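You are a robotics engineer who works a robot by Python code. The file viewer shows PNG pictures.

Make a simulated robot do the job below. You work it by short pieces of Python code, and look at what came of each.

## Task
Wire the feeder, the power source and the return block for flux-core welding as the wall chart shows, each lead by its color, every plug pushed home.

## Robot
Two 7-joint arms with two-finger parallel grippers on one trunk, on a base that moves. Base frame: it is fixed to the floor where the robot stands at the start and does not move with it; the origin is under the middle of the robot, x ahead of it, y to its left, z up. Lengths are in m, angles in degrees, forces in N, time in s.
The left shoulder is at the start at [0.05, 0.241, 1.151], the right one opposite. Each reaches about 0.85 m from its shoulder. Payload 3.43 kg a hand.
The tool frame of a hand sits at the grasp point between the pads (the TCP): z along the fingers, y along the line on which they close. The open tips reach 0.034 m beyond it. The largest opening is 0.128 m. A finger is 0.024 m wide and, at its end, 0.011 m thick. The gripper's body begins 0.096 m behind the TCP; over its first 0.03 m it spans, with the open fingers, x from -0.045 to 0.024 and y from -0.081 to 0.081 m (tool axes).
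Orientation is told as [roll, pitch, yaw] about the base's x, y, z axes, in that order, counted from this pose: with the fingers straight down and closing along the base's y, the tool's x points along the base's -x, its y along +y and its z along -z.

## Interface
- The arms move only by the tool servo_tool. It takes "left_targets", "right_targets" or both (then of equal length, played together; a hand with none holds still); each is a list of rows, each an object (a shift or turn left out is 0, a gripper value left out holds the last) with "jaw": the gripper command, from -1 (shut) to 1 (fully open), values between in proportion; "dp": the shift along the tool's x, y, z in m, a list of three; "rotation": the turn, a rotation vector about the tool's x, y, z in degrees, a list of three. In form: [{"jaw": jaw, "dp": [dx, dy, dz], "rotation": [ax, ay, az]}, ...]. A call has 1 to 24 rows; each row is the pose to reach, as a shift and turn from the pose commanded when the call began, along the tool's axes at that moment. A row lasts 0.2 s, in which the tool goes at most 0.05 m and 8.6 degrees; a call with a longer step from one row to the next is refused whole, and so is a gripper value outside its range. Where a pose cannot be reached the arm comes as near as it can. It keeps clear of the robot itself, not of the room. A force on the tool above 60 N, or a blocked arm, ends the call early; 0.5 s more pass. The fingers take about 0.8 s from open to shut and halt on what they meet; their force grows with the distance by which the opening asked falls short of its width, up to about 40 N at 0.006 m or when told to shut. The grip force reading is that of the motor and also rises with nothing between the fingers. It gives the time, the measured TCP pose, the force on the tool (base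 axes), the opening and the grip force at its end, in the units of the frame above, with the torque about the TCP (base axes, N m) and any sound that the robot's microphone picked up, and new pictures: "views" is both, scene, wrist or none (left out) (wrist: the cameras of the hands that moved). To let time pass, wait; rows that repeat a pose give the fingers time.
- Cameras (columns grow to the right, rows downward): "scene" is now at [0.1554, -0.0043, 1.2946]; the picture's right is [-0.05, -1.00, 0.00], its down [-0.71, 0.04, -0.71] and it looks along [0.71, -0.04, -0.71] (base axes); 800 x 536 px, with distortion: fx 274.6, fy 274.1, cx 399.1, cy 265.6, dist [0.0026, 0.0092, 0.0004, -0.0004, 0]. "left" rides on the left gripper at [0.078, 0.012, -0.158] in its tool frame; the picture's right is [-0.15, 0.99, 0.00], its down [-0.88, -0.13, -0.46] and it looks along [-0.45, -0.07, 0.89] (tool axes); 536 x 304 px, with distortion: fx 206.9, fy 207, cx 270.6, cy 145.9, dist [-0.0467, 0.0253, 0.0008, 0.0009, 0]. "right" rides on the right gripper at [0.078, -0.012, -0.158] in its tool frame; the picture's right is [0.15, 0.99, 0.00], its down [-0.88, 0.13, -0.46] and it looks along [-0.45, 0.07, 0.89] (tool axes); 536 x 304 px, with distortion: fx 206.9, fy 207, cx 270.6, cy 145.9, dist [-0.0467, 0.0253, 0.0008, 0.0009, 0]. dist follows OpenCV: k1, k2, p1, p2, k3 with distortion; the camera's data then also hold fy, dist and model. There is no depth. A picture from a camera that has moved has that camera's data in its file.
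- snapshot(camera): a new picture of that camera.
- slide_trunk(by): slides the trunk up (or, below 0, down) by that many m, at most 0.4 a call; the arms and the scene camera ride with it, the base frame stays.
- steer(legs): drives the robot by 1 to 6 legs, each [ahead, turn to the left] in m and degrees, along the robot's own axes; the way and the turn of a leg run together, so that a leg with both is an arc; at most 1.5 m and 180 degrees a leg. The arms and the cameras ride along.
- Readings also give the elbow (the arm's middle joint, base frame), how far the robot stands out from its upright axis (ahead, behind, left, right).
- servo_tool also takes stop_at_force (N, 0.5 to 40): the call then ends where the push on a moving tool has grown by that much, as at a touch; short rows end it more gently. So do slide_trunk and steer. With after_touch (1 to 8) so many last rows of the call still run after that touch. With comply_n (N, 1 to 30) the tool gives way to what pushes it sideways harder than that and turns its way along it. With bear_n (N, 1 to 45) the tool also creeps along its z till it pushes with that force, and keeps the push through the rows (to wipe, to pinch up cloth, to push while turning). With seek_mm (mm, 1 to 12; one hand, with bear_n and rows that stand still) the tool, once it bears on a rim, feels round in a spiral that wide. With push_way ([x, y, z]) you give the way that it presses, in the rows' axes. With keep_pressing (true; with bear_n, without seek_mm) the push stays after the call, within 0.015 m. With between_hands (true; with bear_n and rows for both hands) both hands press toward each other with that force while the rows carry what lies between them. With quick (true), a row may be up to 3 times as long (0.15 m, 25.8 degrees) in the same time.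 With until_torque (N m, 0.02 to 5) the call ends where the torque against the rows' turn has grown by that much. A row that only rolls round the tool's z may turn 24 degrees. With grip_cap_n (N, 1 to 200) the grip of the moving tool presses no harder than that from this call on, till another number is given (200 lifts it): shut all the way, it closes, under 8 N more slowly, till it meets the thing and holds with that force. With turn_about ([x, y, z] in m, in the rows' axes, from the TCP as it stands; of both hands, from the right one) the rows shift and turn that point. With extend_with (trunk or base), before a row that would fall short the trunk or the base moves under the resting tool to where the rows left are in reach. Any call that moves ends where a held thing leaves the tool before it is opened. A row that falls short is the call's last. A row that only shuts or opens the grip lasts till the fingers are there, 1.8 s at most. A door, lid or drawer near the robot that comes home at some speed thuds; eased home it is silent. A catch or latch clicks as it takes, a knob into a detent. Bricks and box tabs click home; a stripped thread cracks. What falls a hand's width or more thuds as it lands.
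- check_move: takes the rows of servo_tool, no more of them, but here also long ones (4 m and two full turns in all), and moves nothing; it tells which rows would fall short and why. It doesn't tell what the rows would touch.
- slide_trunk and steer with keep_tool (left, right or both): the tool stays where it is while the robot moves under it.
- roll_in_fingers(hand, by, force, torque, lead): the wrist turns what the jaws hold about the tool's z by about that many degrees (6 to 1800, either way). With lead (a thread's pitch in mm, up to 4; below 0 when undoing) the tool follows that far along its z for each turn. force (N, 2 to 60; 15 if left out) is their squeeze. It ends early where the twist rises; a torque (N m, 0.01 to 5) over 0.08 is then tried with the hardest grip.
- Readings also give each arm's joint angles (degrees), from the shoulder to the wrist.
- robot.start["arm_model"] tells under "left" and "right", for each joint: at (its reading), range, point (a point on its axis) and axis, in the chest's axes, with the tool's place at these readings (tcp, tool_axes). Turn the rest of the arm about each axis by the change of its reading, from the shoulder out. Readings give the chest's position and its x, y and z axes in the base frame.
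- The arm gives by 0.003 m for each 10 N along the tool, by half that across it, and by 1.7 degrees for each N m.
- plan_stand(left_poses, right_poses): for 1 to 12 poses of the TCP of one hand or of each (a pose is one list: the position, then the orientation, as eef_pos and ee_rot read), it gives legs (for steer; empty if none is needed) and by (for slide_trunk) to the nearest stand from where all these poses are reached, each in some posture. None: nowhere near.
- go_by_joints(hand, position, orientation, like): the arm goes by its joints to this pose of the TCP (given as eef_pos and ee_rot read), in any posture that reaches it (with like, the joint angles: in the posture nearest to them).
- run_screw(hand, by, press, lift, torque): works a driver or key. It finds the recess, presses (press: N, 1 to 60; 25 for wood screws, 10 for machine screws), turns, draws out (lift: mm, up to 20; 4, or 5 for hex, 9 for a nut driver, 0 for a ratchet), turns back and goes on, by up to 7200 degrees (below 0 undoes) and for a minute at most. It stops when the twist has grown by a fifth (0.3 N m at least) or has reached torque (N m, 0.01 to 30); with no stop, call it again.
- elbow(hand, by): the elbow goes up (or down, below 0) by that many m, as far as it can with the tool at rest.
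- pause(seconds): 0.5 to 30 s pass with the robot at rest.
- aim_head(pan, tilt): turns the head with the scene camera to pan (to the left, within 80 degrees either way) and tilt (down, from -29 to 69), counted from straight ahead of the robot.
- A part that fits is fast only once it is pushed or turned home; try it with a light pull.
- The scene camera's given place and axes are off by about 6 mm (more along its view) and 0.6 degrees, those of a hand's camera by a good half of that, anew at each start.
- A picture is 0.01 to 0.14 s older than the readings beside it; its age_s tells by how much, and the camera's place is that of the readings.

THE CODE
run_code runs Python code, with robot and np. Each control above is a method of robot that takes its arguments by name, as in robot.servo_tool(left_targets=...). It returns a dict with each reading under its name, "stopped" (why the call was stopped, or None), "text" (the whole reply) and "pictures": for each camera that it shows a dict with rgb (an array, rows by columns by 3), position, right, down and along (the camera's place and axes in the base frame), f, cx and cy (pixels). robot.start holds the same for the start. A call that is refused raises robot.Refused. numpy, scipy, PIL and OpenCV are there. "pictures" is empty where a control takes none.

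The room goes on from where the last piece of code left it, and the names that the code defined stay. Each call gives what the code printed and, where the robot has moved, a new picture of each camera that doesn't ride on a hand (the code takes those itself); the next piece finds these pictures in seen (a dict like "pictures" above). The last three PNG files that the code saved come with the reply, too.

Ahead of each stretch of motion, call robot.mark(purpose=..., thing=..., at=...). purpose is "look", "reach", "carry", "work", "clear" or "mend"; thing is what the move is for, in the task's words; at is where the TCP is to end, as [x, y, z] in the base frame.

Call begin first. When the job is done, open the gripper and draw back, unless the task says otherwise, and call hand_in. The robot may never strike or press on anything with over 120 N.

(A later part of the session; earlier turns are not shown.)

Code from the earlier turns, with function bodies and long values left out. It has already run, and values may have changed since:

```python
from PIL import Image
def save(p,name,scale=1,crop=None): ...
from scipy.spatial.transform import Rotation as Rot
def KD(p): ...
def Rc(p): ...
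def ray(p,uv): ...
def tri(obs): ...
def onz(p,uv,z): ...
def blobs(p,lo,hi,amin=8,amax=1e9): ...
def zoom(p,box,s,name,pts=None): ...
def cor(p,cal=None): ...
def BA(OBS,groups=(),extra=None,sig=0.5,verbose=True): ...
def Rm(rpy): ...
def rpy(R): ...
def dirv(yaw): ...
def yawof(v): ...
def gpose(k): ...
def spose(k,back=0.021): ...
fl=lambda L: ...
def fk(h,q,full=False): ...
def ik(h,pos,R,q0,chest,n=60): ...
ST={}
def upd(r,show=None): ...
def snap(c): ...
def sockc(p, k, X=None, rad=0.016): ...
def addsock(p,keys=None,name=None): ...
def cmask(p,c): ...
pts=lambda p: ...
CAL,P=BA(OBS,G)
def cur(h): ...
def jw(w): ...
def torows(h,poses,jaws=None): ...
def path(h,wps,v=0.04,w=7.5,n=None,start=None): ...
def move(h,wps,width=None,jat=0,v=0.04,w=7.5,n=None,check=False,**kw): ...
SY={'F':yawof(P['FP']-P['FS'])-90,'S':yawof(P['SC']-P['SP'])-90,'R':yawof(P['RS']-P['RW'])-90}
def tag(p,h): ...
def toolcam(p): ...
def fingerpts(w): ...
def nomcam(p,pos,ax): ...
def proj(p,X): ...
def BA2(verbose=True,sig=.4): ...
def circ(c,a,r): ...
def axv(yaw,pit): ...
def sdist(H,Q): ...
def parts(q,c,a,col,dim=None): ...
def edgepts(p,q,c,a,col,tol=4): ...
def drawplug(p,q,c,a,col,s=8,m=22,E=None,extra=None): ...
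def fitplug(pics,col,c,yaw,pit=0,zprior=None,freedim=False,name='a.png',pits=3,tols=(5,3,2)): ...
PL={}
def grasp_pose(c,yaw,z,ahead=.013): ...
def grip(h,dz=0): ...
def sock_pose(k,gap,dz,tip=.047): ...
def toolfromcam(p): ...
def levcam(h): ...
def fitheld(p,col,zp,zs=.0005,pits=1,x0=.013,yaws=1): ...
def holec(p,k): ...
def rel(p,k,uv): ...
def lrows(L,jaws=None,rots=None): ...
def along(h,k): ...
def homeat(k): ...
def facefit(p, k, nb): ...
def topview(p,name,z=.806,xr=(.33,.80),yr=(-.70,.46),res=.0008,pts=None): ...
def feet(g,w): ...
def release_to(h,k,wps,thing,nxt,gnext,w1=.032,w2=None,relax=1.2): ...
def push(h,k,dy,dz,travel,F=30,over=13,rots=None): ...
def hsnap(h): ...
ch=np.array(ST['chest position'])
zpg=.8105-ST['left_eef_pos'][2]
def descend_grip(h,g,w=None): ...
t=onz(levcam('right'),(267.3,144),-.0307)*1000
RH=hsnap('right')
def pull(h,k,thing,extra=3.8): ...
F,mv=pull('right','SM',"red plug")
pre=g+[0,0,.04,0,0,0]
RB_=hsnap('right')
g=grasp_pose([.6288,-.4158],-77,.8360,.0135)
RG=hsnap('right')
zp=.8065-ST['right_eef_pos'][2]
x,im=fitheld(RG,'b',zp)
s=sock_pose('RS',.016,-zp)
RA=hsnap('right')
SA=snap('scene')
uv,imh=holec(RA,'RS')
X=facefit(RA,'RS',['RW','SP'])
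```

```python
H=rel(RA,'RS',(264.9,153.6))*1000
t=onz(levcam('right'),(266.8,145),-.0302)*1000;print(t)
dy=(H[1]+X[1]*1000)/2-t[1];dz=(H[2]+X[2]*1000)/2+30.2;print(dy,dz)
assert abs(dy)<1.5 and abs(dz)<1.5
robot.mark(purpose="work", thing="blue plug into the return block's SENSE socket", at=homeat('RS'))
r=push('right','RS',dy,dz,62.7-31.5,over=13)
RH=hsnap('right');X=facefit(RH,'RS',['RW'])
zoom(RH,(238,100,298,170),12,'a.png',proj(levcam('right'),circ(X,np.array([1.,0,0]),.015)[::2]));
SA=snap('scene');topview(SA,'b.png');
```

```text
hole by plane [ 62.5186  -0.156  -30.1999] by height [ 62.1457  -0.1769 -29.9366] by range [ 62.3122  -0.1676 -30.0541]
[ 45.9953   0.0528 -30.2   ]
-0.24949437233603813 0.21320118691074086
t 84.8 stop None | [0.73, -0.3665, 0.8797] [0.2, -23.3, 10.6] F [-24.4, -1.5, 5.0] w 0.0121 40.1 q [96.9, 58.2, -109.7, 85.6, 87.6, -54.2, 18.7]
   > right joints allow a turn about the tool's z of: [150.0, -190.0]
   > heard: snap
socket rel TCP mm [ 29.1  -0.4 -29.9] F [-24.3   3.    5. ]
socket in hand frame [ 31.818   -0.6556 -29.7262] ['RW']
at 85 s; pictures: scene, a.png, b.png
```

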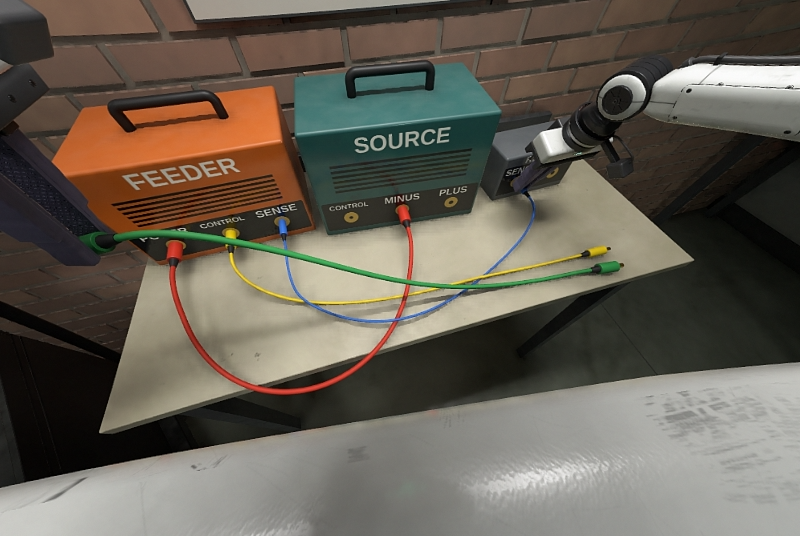

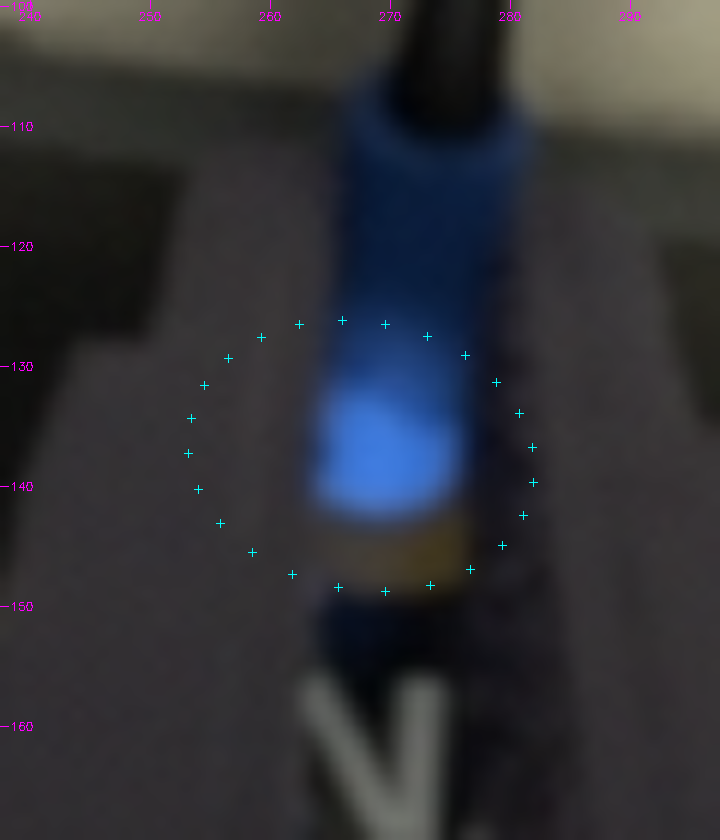

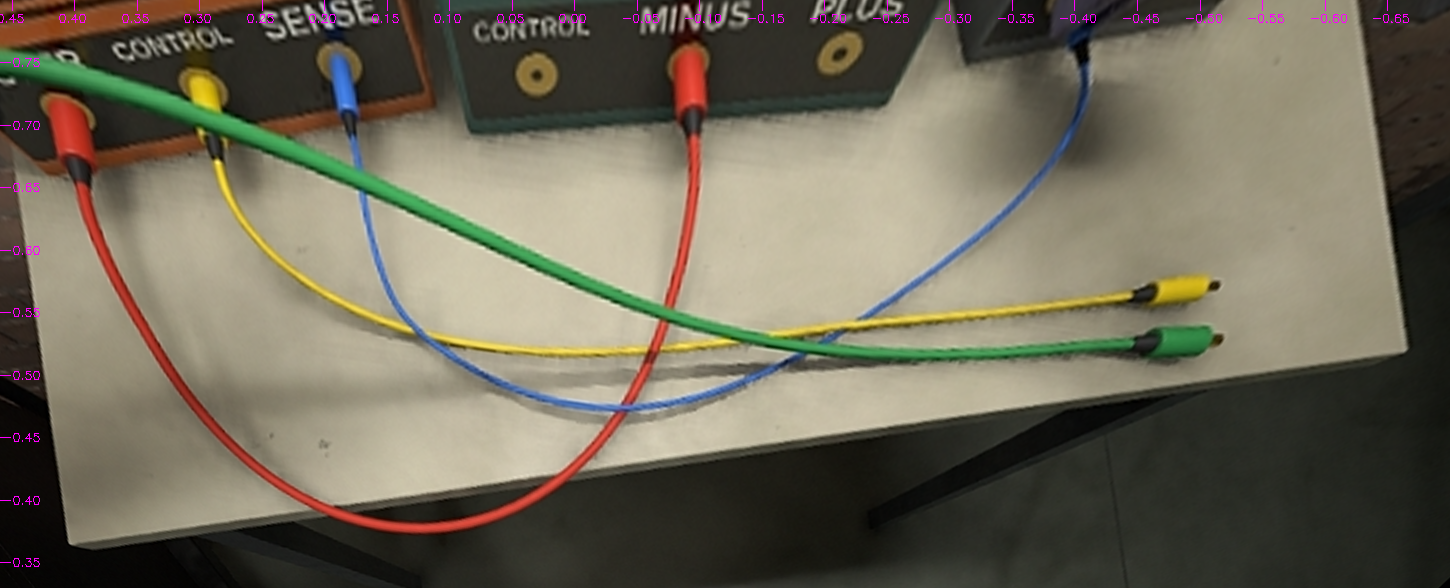

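```python
F,mv=pull('right','RS',"blue plug",extra=2.5);print(F,mv)
assert F>1.5 and mv<.0025
SA=snap('scene');x,_=fitplug([SA],'y',onz(cor(SA),(596,251),.8083),-84,zprior=.8083,pits=.5,name=None);PL['yR']=x
g=grasp_pose(x[:2],x[3],.8362);pre=g+[0,0,.04,0,0,0]
r=release_to('right','RS',[[.655,-.41,.915,0,-25,-18],[.58,-.455,.90,0,-25,-72],pre],"blue plug in the return block's SENSE socket","yellow lead's right plug",g,w1=.028)
RB_=hsnap('right')
x,_=fitplug([RB_,SA],'y',PL['yR'][:3],PL['yR'][3],zprior=.8083,pits=.5,name='b.png');PL['yR2']=x
save(RB_,'r.png',2)
```

```text
t 85.6 stop None | [0.7291, -0.3664, 0.8795] [0.0, -25.3, 10.6] F [1.5, 1.5, -1.6] w 0.0121 39.9 q [98.4, 60.0, -111.9, 88.5, 85.8, -51.5, 20.7]
   > right joints allow a turn about the tool's z of: [150.0, -190.0]
socket rel TCP mm [ 30.   -0.7 -29.7] F [ 1.8  1.2 -1.6]
1.751530277181905 0.0004121964604624295
y c [ 0.5669 -0.4768  0.8083] yaw,pitch [-82.5  -0. ] dim [ 7.9 37. ] cost 1.5
t 86.4 stop None | [0.7268, -0.3675, 0.8792] [0.1, -25.3, 10.5] F [-0.3, -0.1, 0.1] w 0.028 0.1 q [98.4, 60.4, -111.9, 89.0, 85.6, -51.4, 20.7]
   > left_mean force: [-0.13, -0.2, -0.67]
   > right_mean force: [1.46, 0.65, -0.71]
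   > right joints allow a turn about the tool's z of: [150.0, -190.0]
t 89.8 stop None | [0.5659, -0.4643, 0.8769] [0.0, -25.1, -82.5] F [-0.3, -0.2, -0.4] w 0.028 0.1 q [102.4, 70.4, -115.6, 109.1, 67.9, -89.0, 123.3]
   > right joints allow a turn about the tool's z of: [50.0, -300.0]
y c [ 0.5667 -0.4751  0.8084] yaw,pitch [-83.   -0.1] dim [ 8.1 37. ] cost 5.0
at 90 s; pictures: scene, b.png, r.png
```

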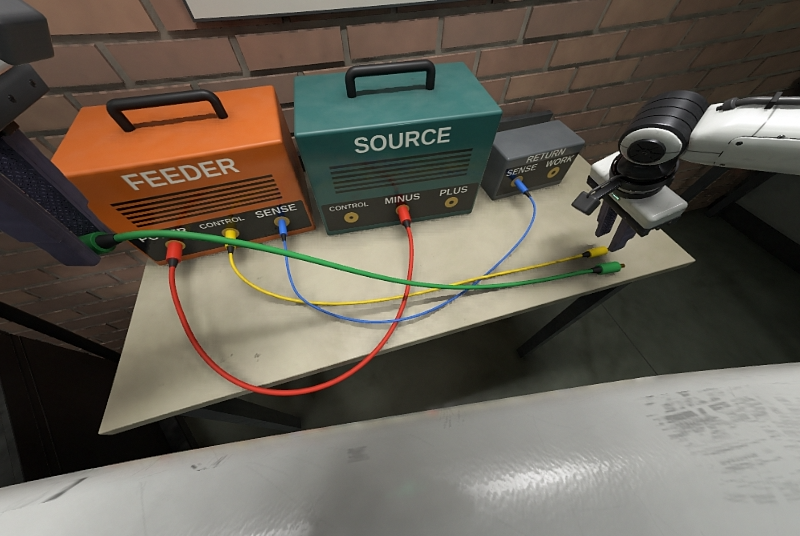

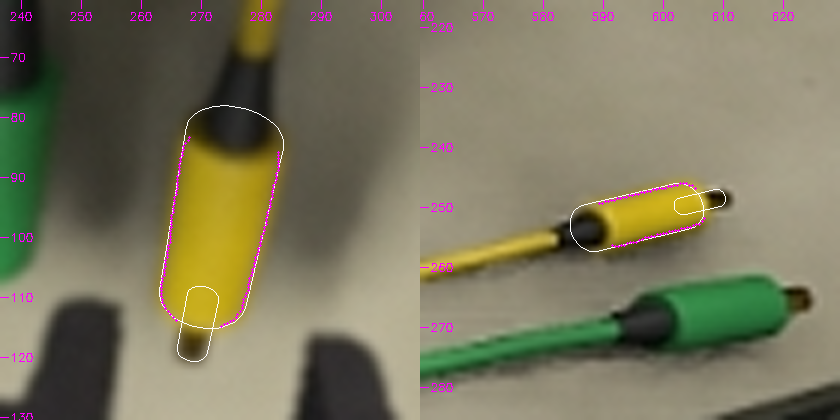

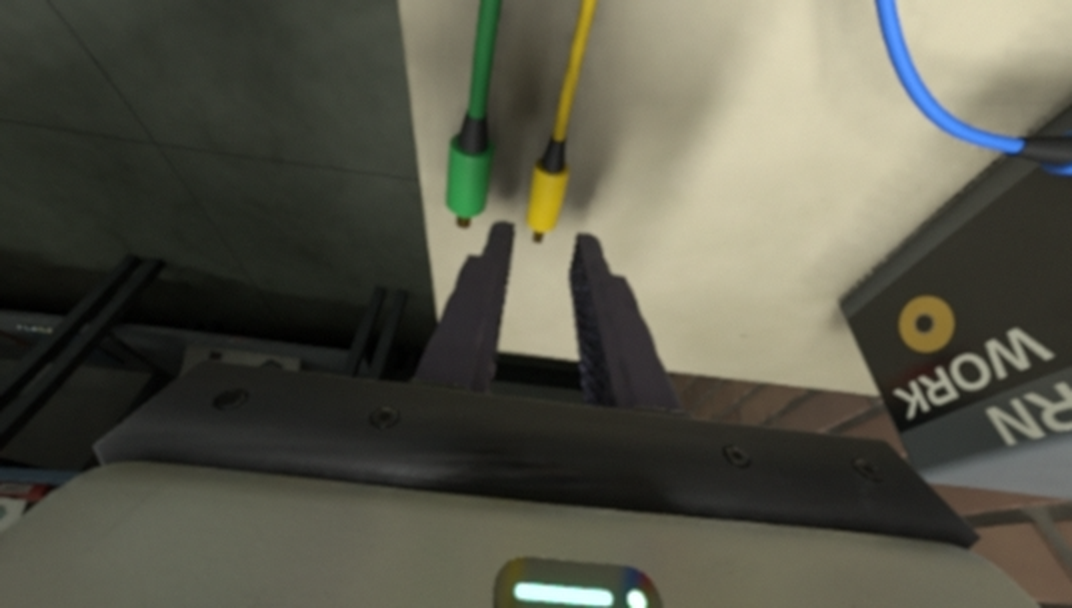

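```python
addsock(RB_,['RW'])
g=grasp_pose([.5667,-.4757],-83,.8362,.013)
r=descend_grip('right',g)
RG=hsnap('right');zp=.8083-ST['right_eef_pos'][2];print(zp,cur('right'))
assert .014<ST['right_width']<.018
s=sock_pose('SC',.016,-zp)
robot.mark(purpose="carry", thing="yellow plug to the source's CONTROL socket", at=[float(v) for v in s[:3]])
r=move('right',[[.578,-.435,.868,0,-25,-79],[.605,-.30,.885,0,-25,-63],[.612,-.19,.888,0,-25,-42]],v=.03)
RA=hsnap('right');SA=snap('scene');topview(SA,'b.png');save(RA,'r.png',2)
```

```text
t 92.1 stop None | [0.5664, -0.4651, 0.8354] [0.0, -25.1, -83.0] F [0.7, 0.2, -0.5] w 0.0165 40.0 q [96.8, 68.7, -116.7, 107.1, 65.0, -84.0, 126.3]
   > right joints allow a turn about the tool's z of: [40.0, -300.0]
-0.02753611935148914 (array([ 0.5659, -0.465 ,  0.8358]), array([ -0.0688, -25.0772, -82.9   ]))
t 94.9 stop None | [0.6119, -0.1874, 0.8887] [0.1, -25.1, -42.2] F [-0.7, -0.8, -1.5] w 0.0165 39.8 q [99.4, 34.0, -109.4, 113.3, 70.0, -87.2, 123.5]
   > right joints allow a turn about the tool's z of: [50.0, -300.0]
at 95 s; pictures: scene, b.png, r.png
```

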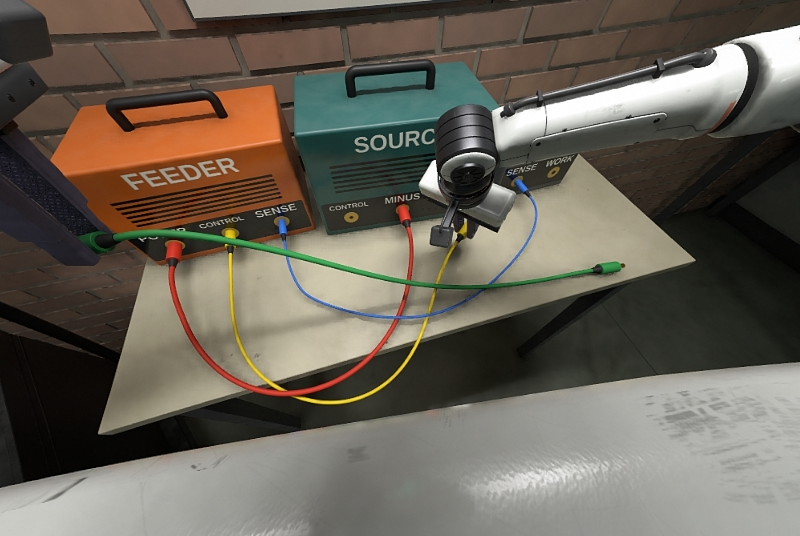

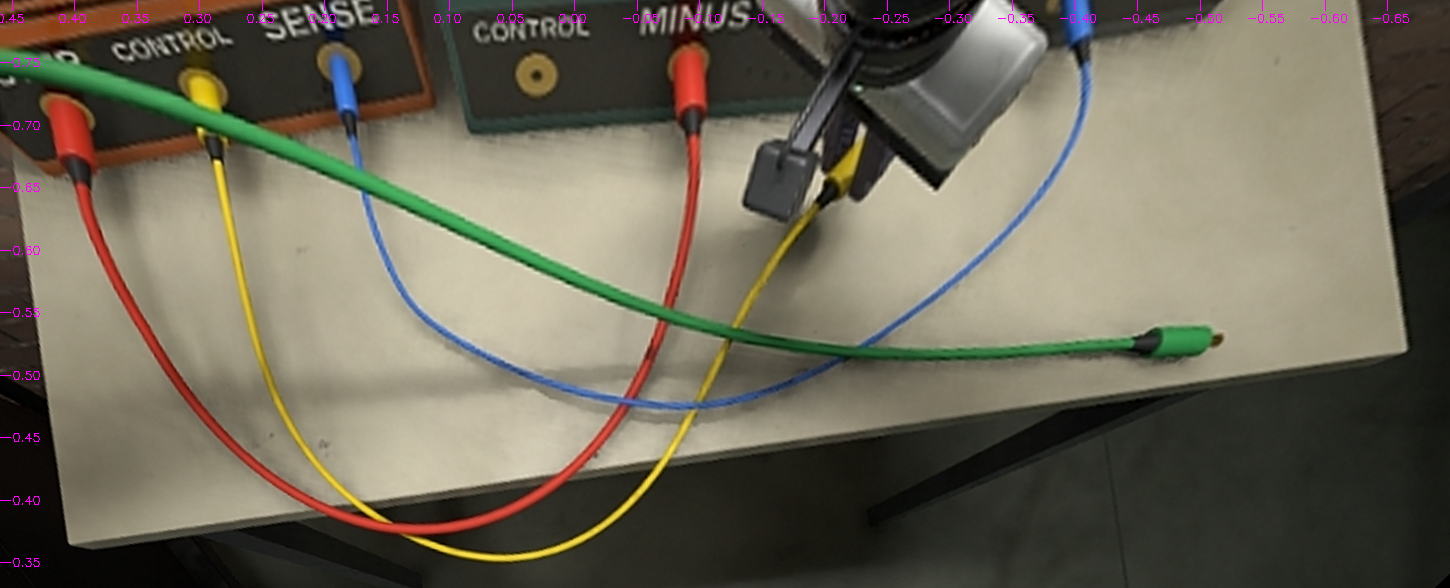

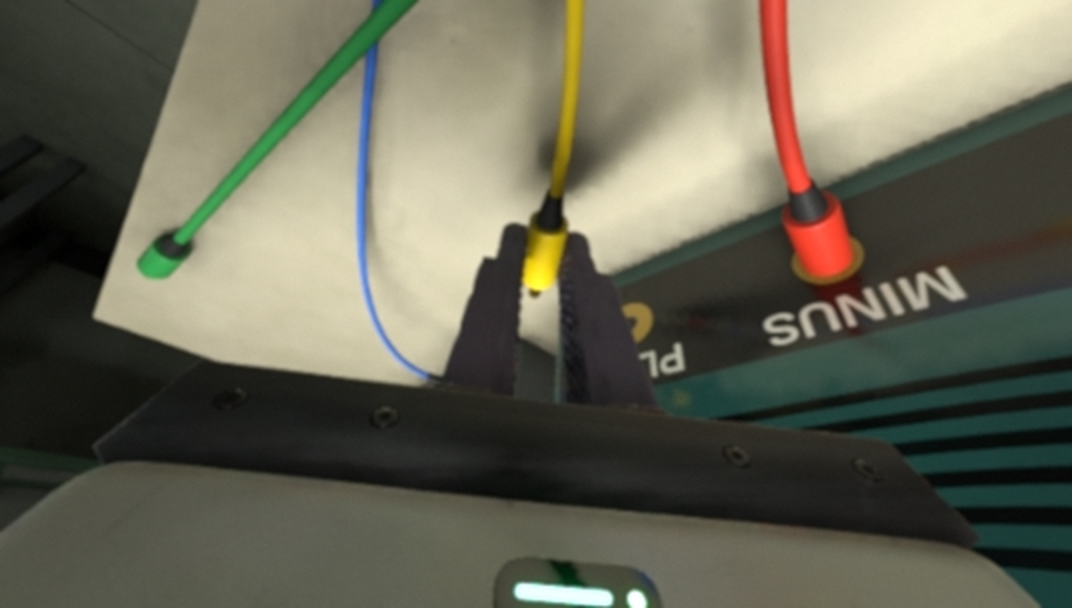

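```python
wps=[[.618,-.125,.905,0,-25,-24],[.622,-.05,.905,0,-25,-6],[.627,.008,.886,0,-25,2],s]
move('right',wps,v=.03,check=True)
r=move('right',wps,v=.03)
RA=hsnap('right');SA=snap('scene');topview(SA,'b.png')
uv,imh=holec(RA,'SC');H=rel(RA,'SC',uv);X=facefit(RA,'SC',['SP'])
Image.fromarray(np.hstack([zoom(RG,(230,80,310,190),8,None),zoom(RA,(230,80,310,190),8,None,uv)])).save('a.png')
```

```text
9 every row is in reach
t 97.2 stop None | [0.6365, 0.0217, 0.8765] [0.1, -25.1, 3.6] F [0.5, 0.2, 0.1] w 0.0165 39.8 q [95.1, 9.4, -106.2, 97.3, 67.1, -72.6, 90.6]
   > right joints allow a turn about the tool's z of: [140.0, -260.0]
hole by plane [ 61.9929   1.6718 -27.814 ] by height [ 60.1577   1.5513 -26.5374] by range [ 61.3765   1.6314 -27.3853]
socket in hand frame [ 62.0887   2.0705 -27.5868] ['SP']
at 97 s; pictures: scene, b.png, a.png
```

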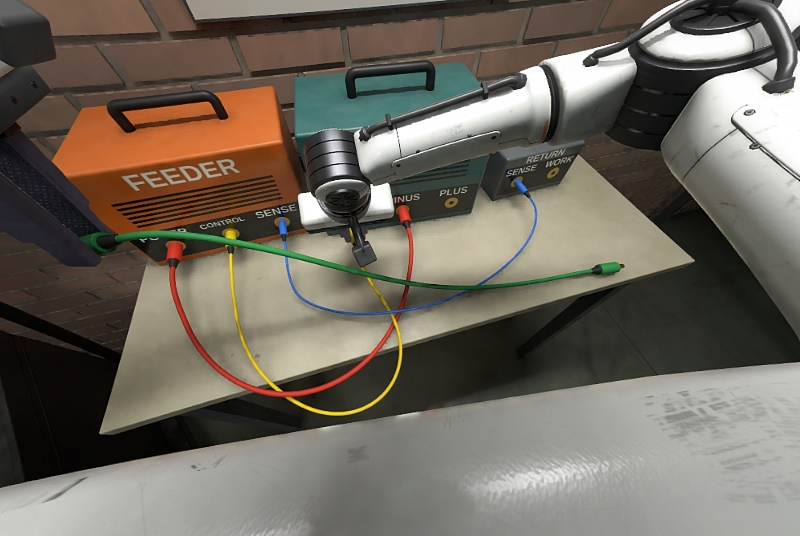

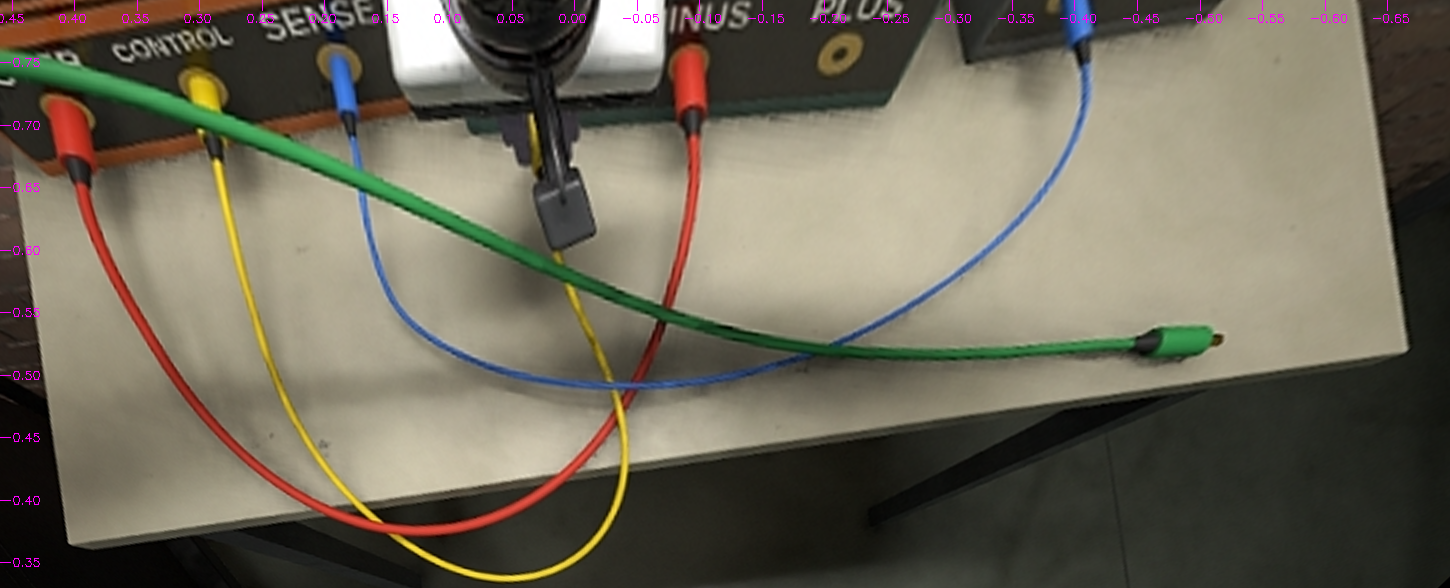

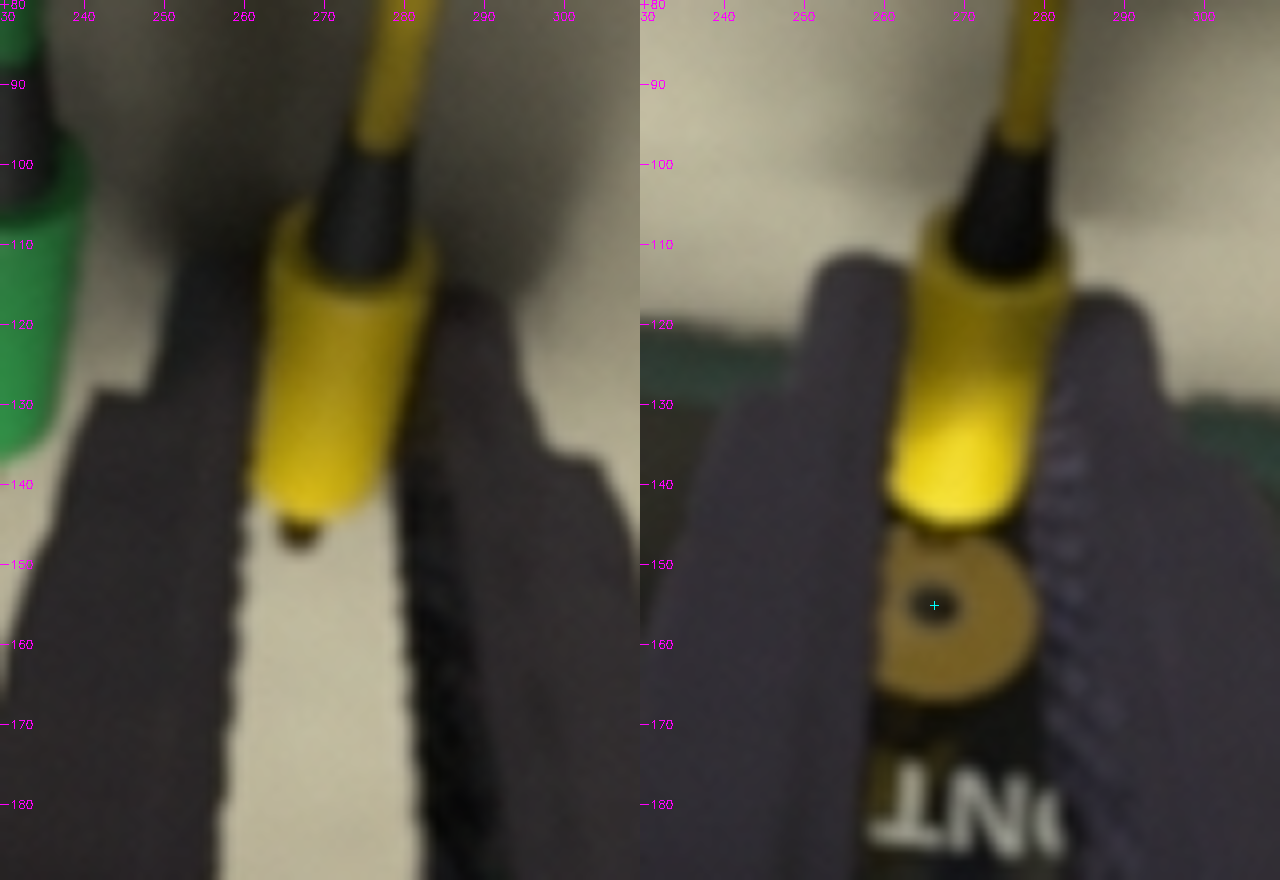

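```python
t=onz(levcam('right'),(267.1,145),-.0275)*1000;print(t)
robot.mark(purpose="work", thing="yellow plug into the source's CONTROL socket", at=homeat('SC'))
r=push('right','SC',1.65-t[1],.2,61.6-(t[0]-14),over=13)
RH=hsnap('right');X=facefit(RH,'SC',['SP'])
zoom(RH,(238,100,298,170),12,'a.png',proj(levcam('right'),circ(X,np.array([1.,0,0]),.015)[::2]));
SA=snap('scene');x,_=fitplug([SA],'g',onz(cor(SA),(609,267),.8105),-87,zprior=.8105,pits=.5,name=None);PL['gR']=x
sL=sock_pose('SP',.016,-zpg);sLh=sock_pose('SP',-.03,-zpg)
print(robot.check_move(left_targets=torows('left',[[.55,.0,.98,0,-25,40],sL,sLh]))['text'])
```

```text
[ 42.4265   0.1487 -27.5   ]
t 100.1 stop None | [0.6673, 0.025, 0.8775] [-0.2, -23.9, 4.0] F [-23.4, -5.1, 5.0] w 0.0165 39.8 q [93.7, 7.4, -104.8, 87.6, 70.1, -71.3, 82.1]
   > right joints allow a turn about the tool's z of: [140.0, -250.0]
   > heard: snap
socket rel TCP mm [ 30.   -0.7 -27.8] F [-23.7  -3.5   5. ]
socket in hand frame [ 31.0024  -0.5207 -28.4415] ['SP']
g c [ 0.5251 -0.4763  0.8104] yaw,pitch [-87.1  -0. ] dim [ 9.4 37. ] cost 4.8
left hand would fall short: row 1, 2, 3 (row 1: the arm would meet the other arm; short by 0.132 m and 23.0 degrees; no clear posture reaches the last pose from here; with extend_with the robot looks for a place from which the rows are in reach)
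at 100 s; pictures: scene, a.png
```

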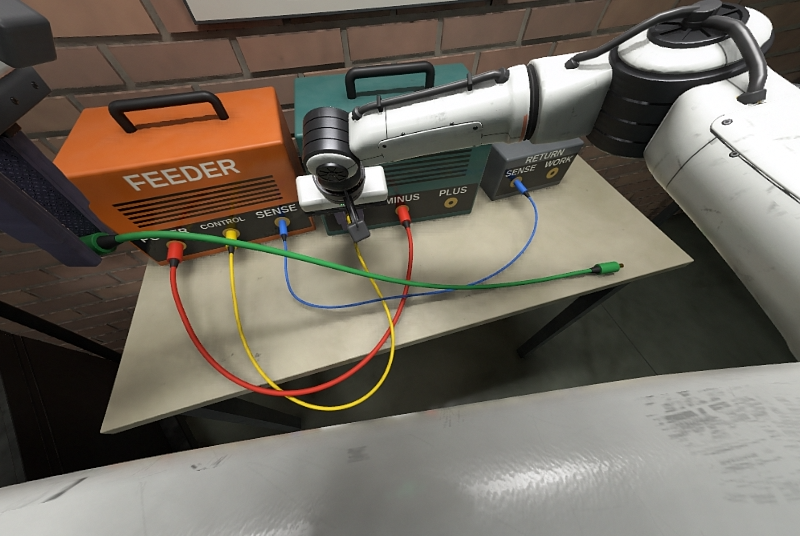

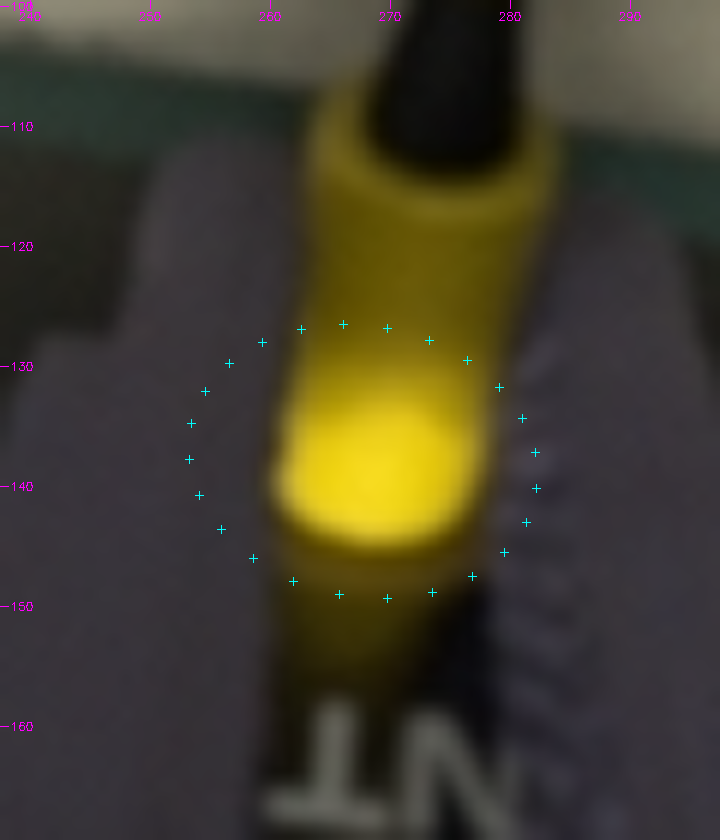

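```python
F,mv=pull('right','SC',"yellow plug",extra=2.5);print(F,mv)
assert F>1.5 and mv<.0025
g=grasp_pose(PL['gR'][:2],PL['gR'][3],.8368);pre=g+[0,0,.04,0,0,0]
r=release_to('right','SC',[[.625,-.08,.925,0,-25,-16],[.545,-.41,.905,0,-25,-77],pre],"yellow plug in the source's CONTROL socket","green lead's right plug",g,w1=.036)
RB_=hsnap('right')
x,_=fitplug([RB_,SA],'g',PL['gR'][:3],PL['gR'][3],zprior=.8105,pits=.5,name='b.png');PL['gR2']=x
save(RB_,'r.png',2)
```

```text
t 101.0 stop None | [0.6672, 0.025, 0.876] [0.1, -25.3, 3.7] F [3.8, 1.2, 0.4] w 0.0165 39.8 q [94.9, 7.9, -106.2, 90.1, 68.8, -70.3, 85.0]
   > right joints allow a turn about the tool's z of: [140.0, -260.0]
socket rel TCP mm [ 30.1  -0.7 -26.3] F [3.9 0.9 0.4]
3.873428912201199 0.00035580687442269925
t 101.7 stop None | [0.6656, 0.0249, 0.8772] [-0.2, -24.9, 3.9] F [-0.3, 0.4, 0.2] w 0.0354 0.1 q [95.0, 7.7, -106.1, 89.8, 69.5, -70.7, 84.6]
   > left_mean force: [-0.1, 0.16, -1.02]
   > right_mean force: [2.09, 1.1, -0.29]
   > right joints allow a turn about the tool's z of: [140.0, -260.0]
t 105.2 stop None | [0.5227, -0.4646, 0.8739] [-0.2, -24.7, -87.1] F [0.4, -0.6, 0.0] w 0.0354 0.1 q [101.4, 76.1, -114.3, 116.3, 67.1, -92.5, 128.8]
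   > right joints allow a turn about the tool's z of: [40.0, -300.0]
g c [ 0.5266 -0.4762  0.8109] yaw,pitch [-88.1  -0.1] dim [ 9.8 37. ] cost 11.1
at 105 s; pictures: scene, b.png, r.png
```

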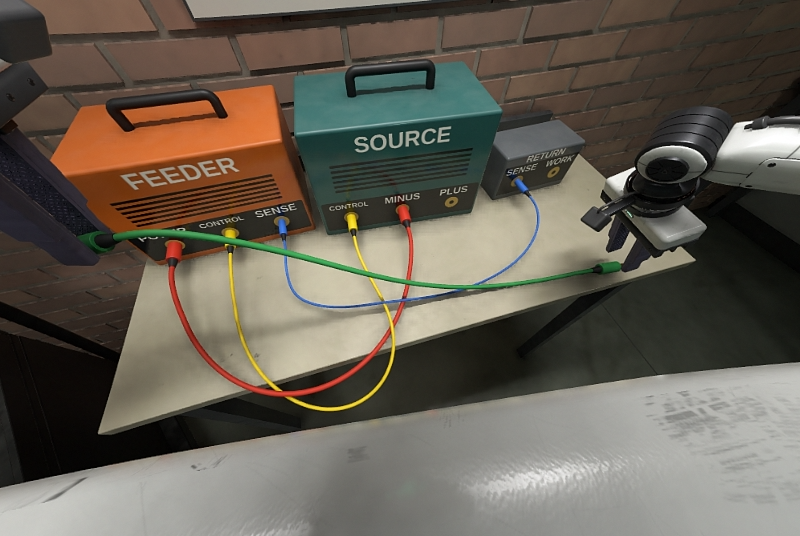

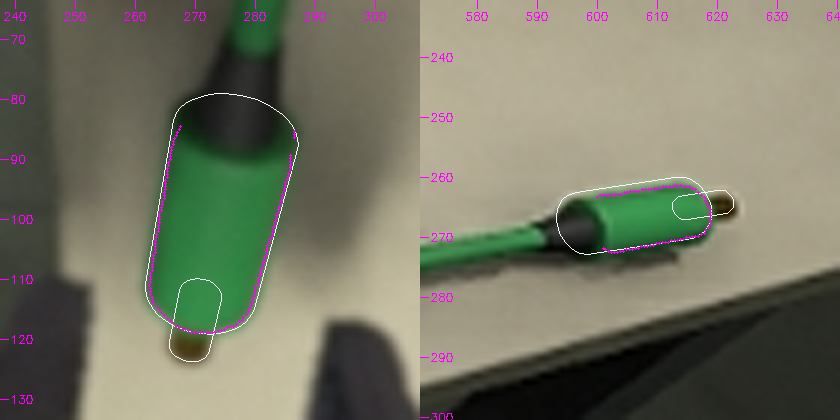

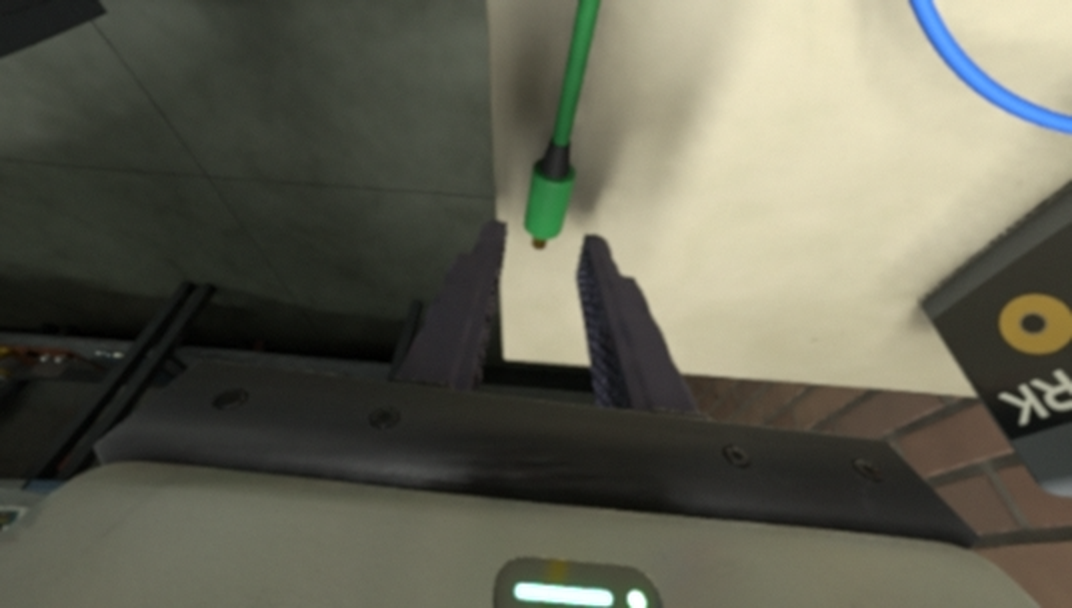

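```python
g=grasp_pose([.526,-.4765],-87.8,.8367,.013)
r=descend_grip('right',g)
RG=hsnap('right');zp=.8105-ST['right_eef_pos'][2];print(zp,cur('right'))
assert .018<ST['right_width']<.023
s=sock_pose('RW',.016,-zp)
wr=[[.545,-.463,.875,0,-25,-72],[.675,-.475,.879,0,-25,-2],s]
wl=[[.53,.16,1.02,0,-19,72],[.575,.0,.945,0,-25,42]]
n=max(len(path('right',wr)),len(path('left',wl)));pr,pl=path('right',wr,n=n),path('left',wl,n=n)
print(n,np.linalg.norm(pr[:,:3]-pl[:,:3],axis=1))
print(robot.check_move(left_targets=torows('left',pl),right_targets=torows('right',pr))['text'])
for th in(-10,-14,-18):
    Rz=Rot.from_euler('z',-th,degrees=True).as_matrix();q=ST['left_joint angles']
    for p in(sL,sock_pose('SP',-.0145,-zpg),sLh):
        q,e,el=ik('left',Rz@(p[:3]-ch)+ch,Rz@Rm(p[3:]),q,ch);print(th,q.round(),round(e,4))
```

```text
t 107.1 stop None | [0.5248, -0.462, 0.8374] [0.2, -24.9, -88.3] F [0.9, 0.7, 0.9] w 0.0204 39.7 q [98.2, 73.6, -118.4, 114.3, 64.3, -86.9, 133.2]
   > right joints allow a turn about the tool's z of: [40.0, -310.0]
-0.026890643811543935 (array([ 0.525 , -0.4625,  0.8374]), array([  0.1671, -24.864 , -88.2205]))
15 [0.7571 0.7303 0.7076 0.6868 0.6667 0.6472 0.628  0.6092 0.5907 0.5725
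 0.5543 0.5364 0.5185 0.5033 0.4964]
every row is in reach
-10 [  92.  -14. -105.   63. -107.   78.  -85.] 0.0
-10 [  90.  -14. -103.   56. -109.   77.  -91.] 0.0
-10 [  89.  -15. -102.   52. -109.   77.  -95.] 0.0
-14 [  93.   -8. -106.   69. -106.   78.  -81.] 0.0
-14 [  91.   -8. -104.   63. -108.   78.  -87.] 0.0
-14 [  90.   -8. -103.   59. -109.   77.  -90.] 0.0
-18 [  94.   -3. -108.   74. -106.   79.  -77.] 0.0
-18 [  92.   -2. -106.   69. -108.   78.  -83.] 0.0
-18 [  91.   -2. -105.   65. -108.   78.  -86.] 0.0
at 107 s; pictures: scene
```

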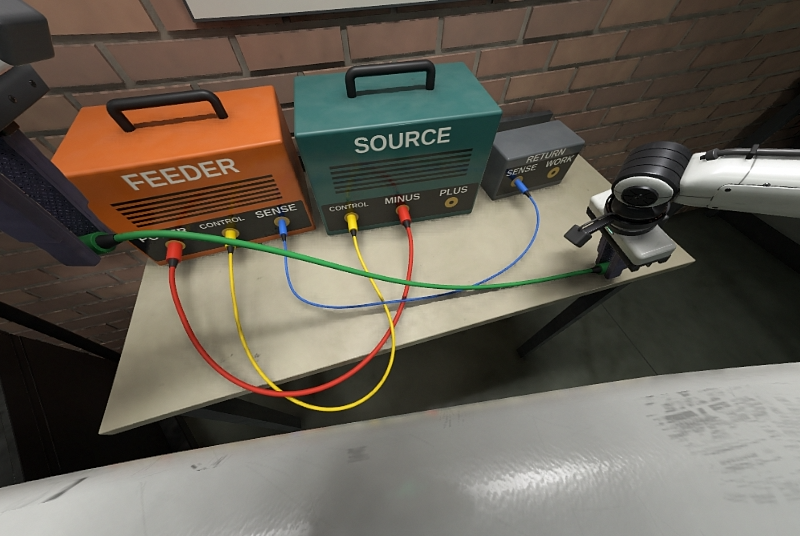

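```python
robot.mark(purpose="carry", thing="green lead, its right plug to the return block's WORK socket", at=[float(v) for v in s[:3]])
r=upd(robot.servo_tool(left_targets=torows('left',pl),right_targets=torows('right',pr)),'right');print(cur('left'),ST['left_ft_force'])
RA=hsnap('right');SA=snap('scene')
uv,imh=holec(RA,'RW');H=rel(RA,'RW',uv)
Image.fromarray(np.hstack([zoom(RG,(230,80,310,190),8,None),zoom(RA,(230,80,310,190),8,None,uv)])).save('a.png')
```

```text
t 110.6 stop None | [0.7157, -0.4699, 0.8762] [-0.3, -25.2, 11.2] F [0.5, -0.2, 0.2] w 0.0205 39.2 q [99.8, 67.5, -114.8, 79.5, 96.8, -50.0, -0.8]
   > left joints allow a turn about the tool's z of: [120.0, -210.0]
   > right joints allow a turn about the tool's z of: [170.0, -170.0]
(array([ 0.5768, -0.0001,  0.9442]), array([ -0.2, -24.9,  42.1])) [0.2, -0.1, -1.9]
hole by plane [ 63.4279  -2.0178 -27.3846] by height [ 63.9879  -1.9918 -27.7701] by range [ 63.5802  -2.0107 -27.4895]
at 111 s; pictures: scene, a.png
```

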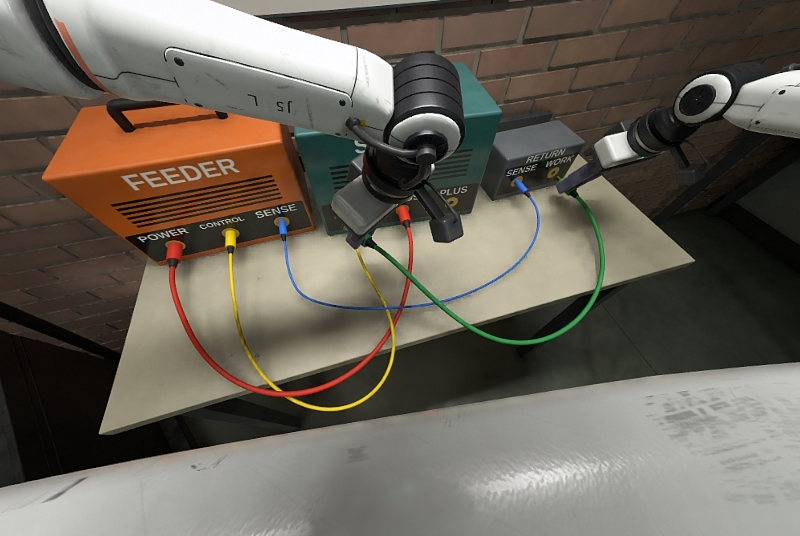

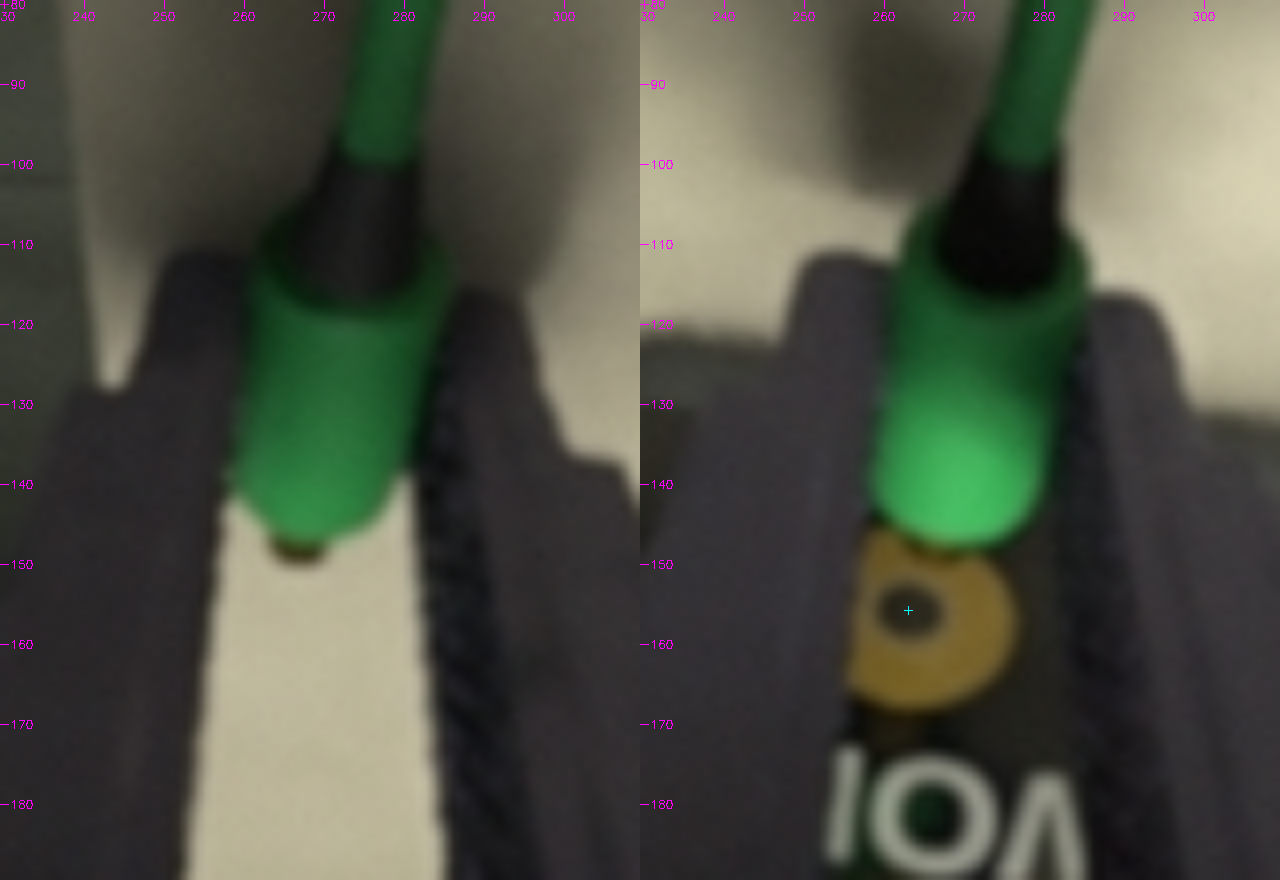

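```python
t=onz(levcam('right'),(266.7,146.6),-.0267)*1000;print(t)
robot.mark(purpose="work", thing="green plug into the return block's WORK socket", at=homeat('RW'))
r=push('right','RW',-1.9-t[1],-.6,63.5-(t[0]-14),over=12)
RH=hsnap('right')
zoom(RH,(238,100,298,170),12,'a.png',proj(cor(RH),circ(P['RW'],dirv(SY['R']),.015)[::2]));
```

```text
[ 44.2604   0.0003 -26.7   ]
t 113.5 stop None | [0.7482, -0.4651, 0.8767] [0.2, -23.8, 10.9] F [-23.9, -0.6, 6.6] w 0.0209 39.3 q [96.1, 59.1, -111.8, 67.4, 102.1, -52.4, -5.7]
   > right joints allow a turn about the tool's z of: [180.0, -160.0]
   > heard: snap
socket rel TCP mm [ 29.4   0.  -26.8] F [-23.6   3.8   6.6]
at 114 s; pictures: scene, a.png
```

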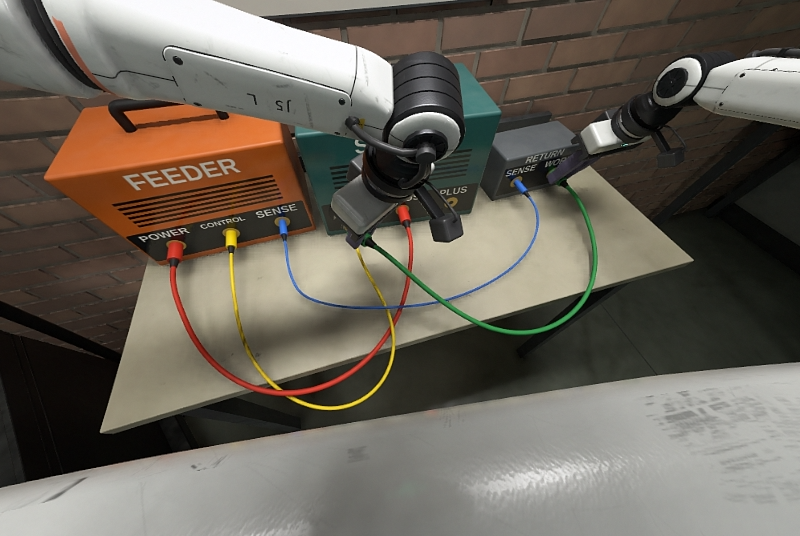

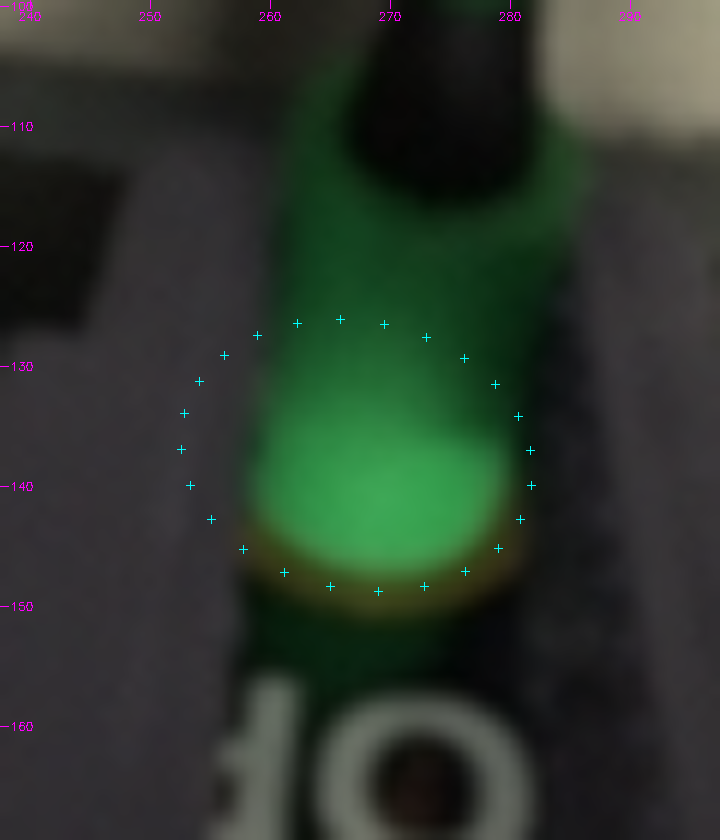

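```python
F,mv=pull('right','RW',"green plug",extra=3);print(F,mv)
assert F>1.5 and mv<.0025
def release_back(h,thing,end,w1=.036):
    x=np.r_[cur(h)];up=x.copy();up[:3]+=[0,0,.025]-dirv(x[5])*.012
    robot.mark(purpose="clear", thing=thing, at=[float(v) for v in end[:3]])
    upd(robot.servo_tool(**{h+'_targets':[{'jaw':jw(w1)}]}),h)
    assert ST[h+'_width']>w1-.004
    return move(h,[up,end],width=.128,jat=3,v=.035)
r=release_back('right',"green plug in the return block's WORK socket",[.60,-.44,1.08,0,-18,8])
RE=hsnap('right');save(RE,'r.png',2)
print(robot.check_move(left_targets=torows('left',[sL,sLh]))['text'])
print(robot.plan_stand(left_poses=fl([sL,sLh]))['text'])
```

```text
t 114.4 stop None | [0.7486, -0.4652, 0.8758] [-0.3, -25.1, 11.2] F [2.9, 1.0, 0.8] w 0.0206 40.0 q [96.4, 61.0, -111.8, 70.4, 100.2, -50.8, -4.1]
   > right joints allow a turn about the tool's z of: [180.0, -170.0]
socket rel TCP mm [ 29.1   0.2 -25.9] F [3.  0.4 0.8]
3.034912802240988 0.00030182795863870255
t 114.9 stop None | [0.7441, -0.4653, 0.875] [-0.3, -25.2, 11.1] F [-0.3, 0.3, -0.4] w 0.0354 0.1 q [96.4, 61.4, -111.9, 70.8, 100.0, -50.6, -4.0]
   > left_mean force: [0.09, -0.07, -1.03]
   > right_mean force: [1.86, 0.64, 0.13]
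   > right joints allow a turn about the tool's z of: [180.0, -170.0]
t 117.2 stop None | [0.6041, -0.4421, 1.0815] [0.3, -17.9, 7.8] F [0.9, -0.3, 0.2] w 0.128 0.0 q [128.1, 76.8, -105.8, 97.8, 97.5, -92.6, 13.3]
   > right joints allow a turn about the tool's z of: [160.0, -180.0]
left hand would fall short: row 1, 2 (row 1: the arm would meet the robot's body; short by 0.076 m and 13.0 degrees; no clear posture reaches the last pose from here; it does with the tool turned by [-14.0, -1.0, -6.0] degrees about the base axes; with extend_with the robot looks for a place from which the rows are in reach)
legs: [[0.0, -45.0], [0.1061, 0.0], [0.0, 45.0]]
by: 0.0
at 117 s; pictures: scene, r.png
```

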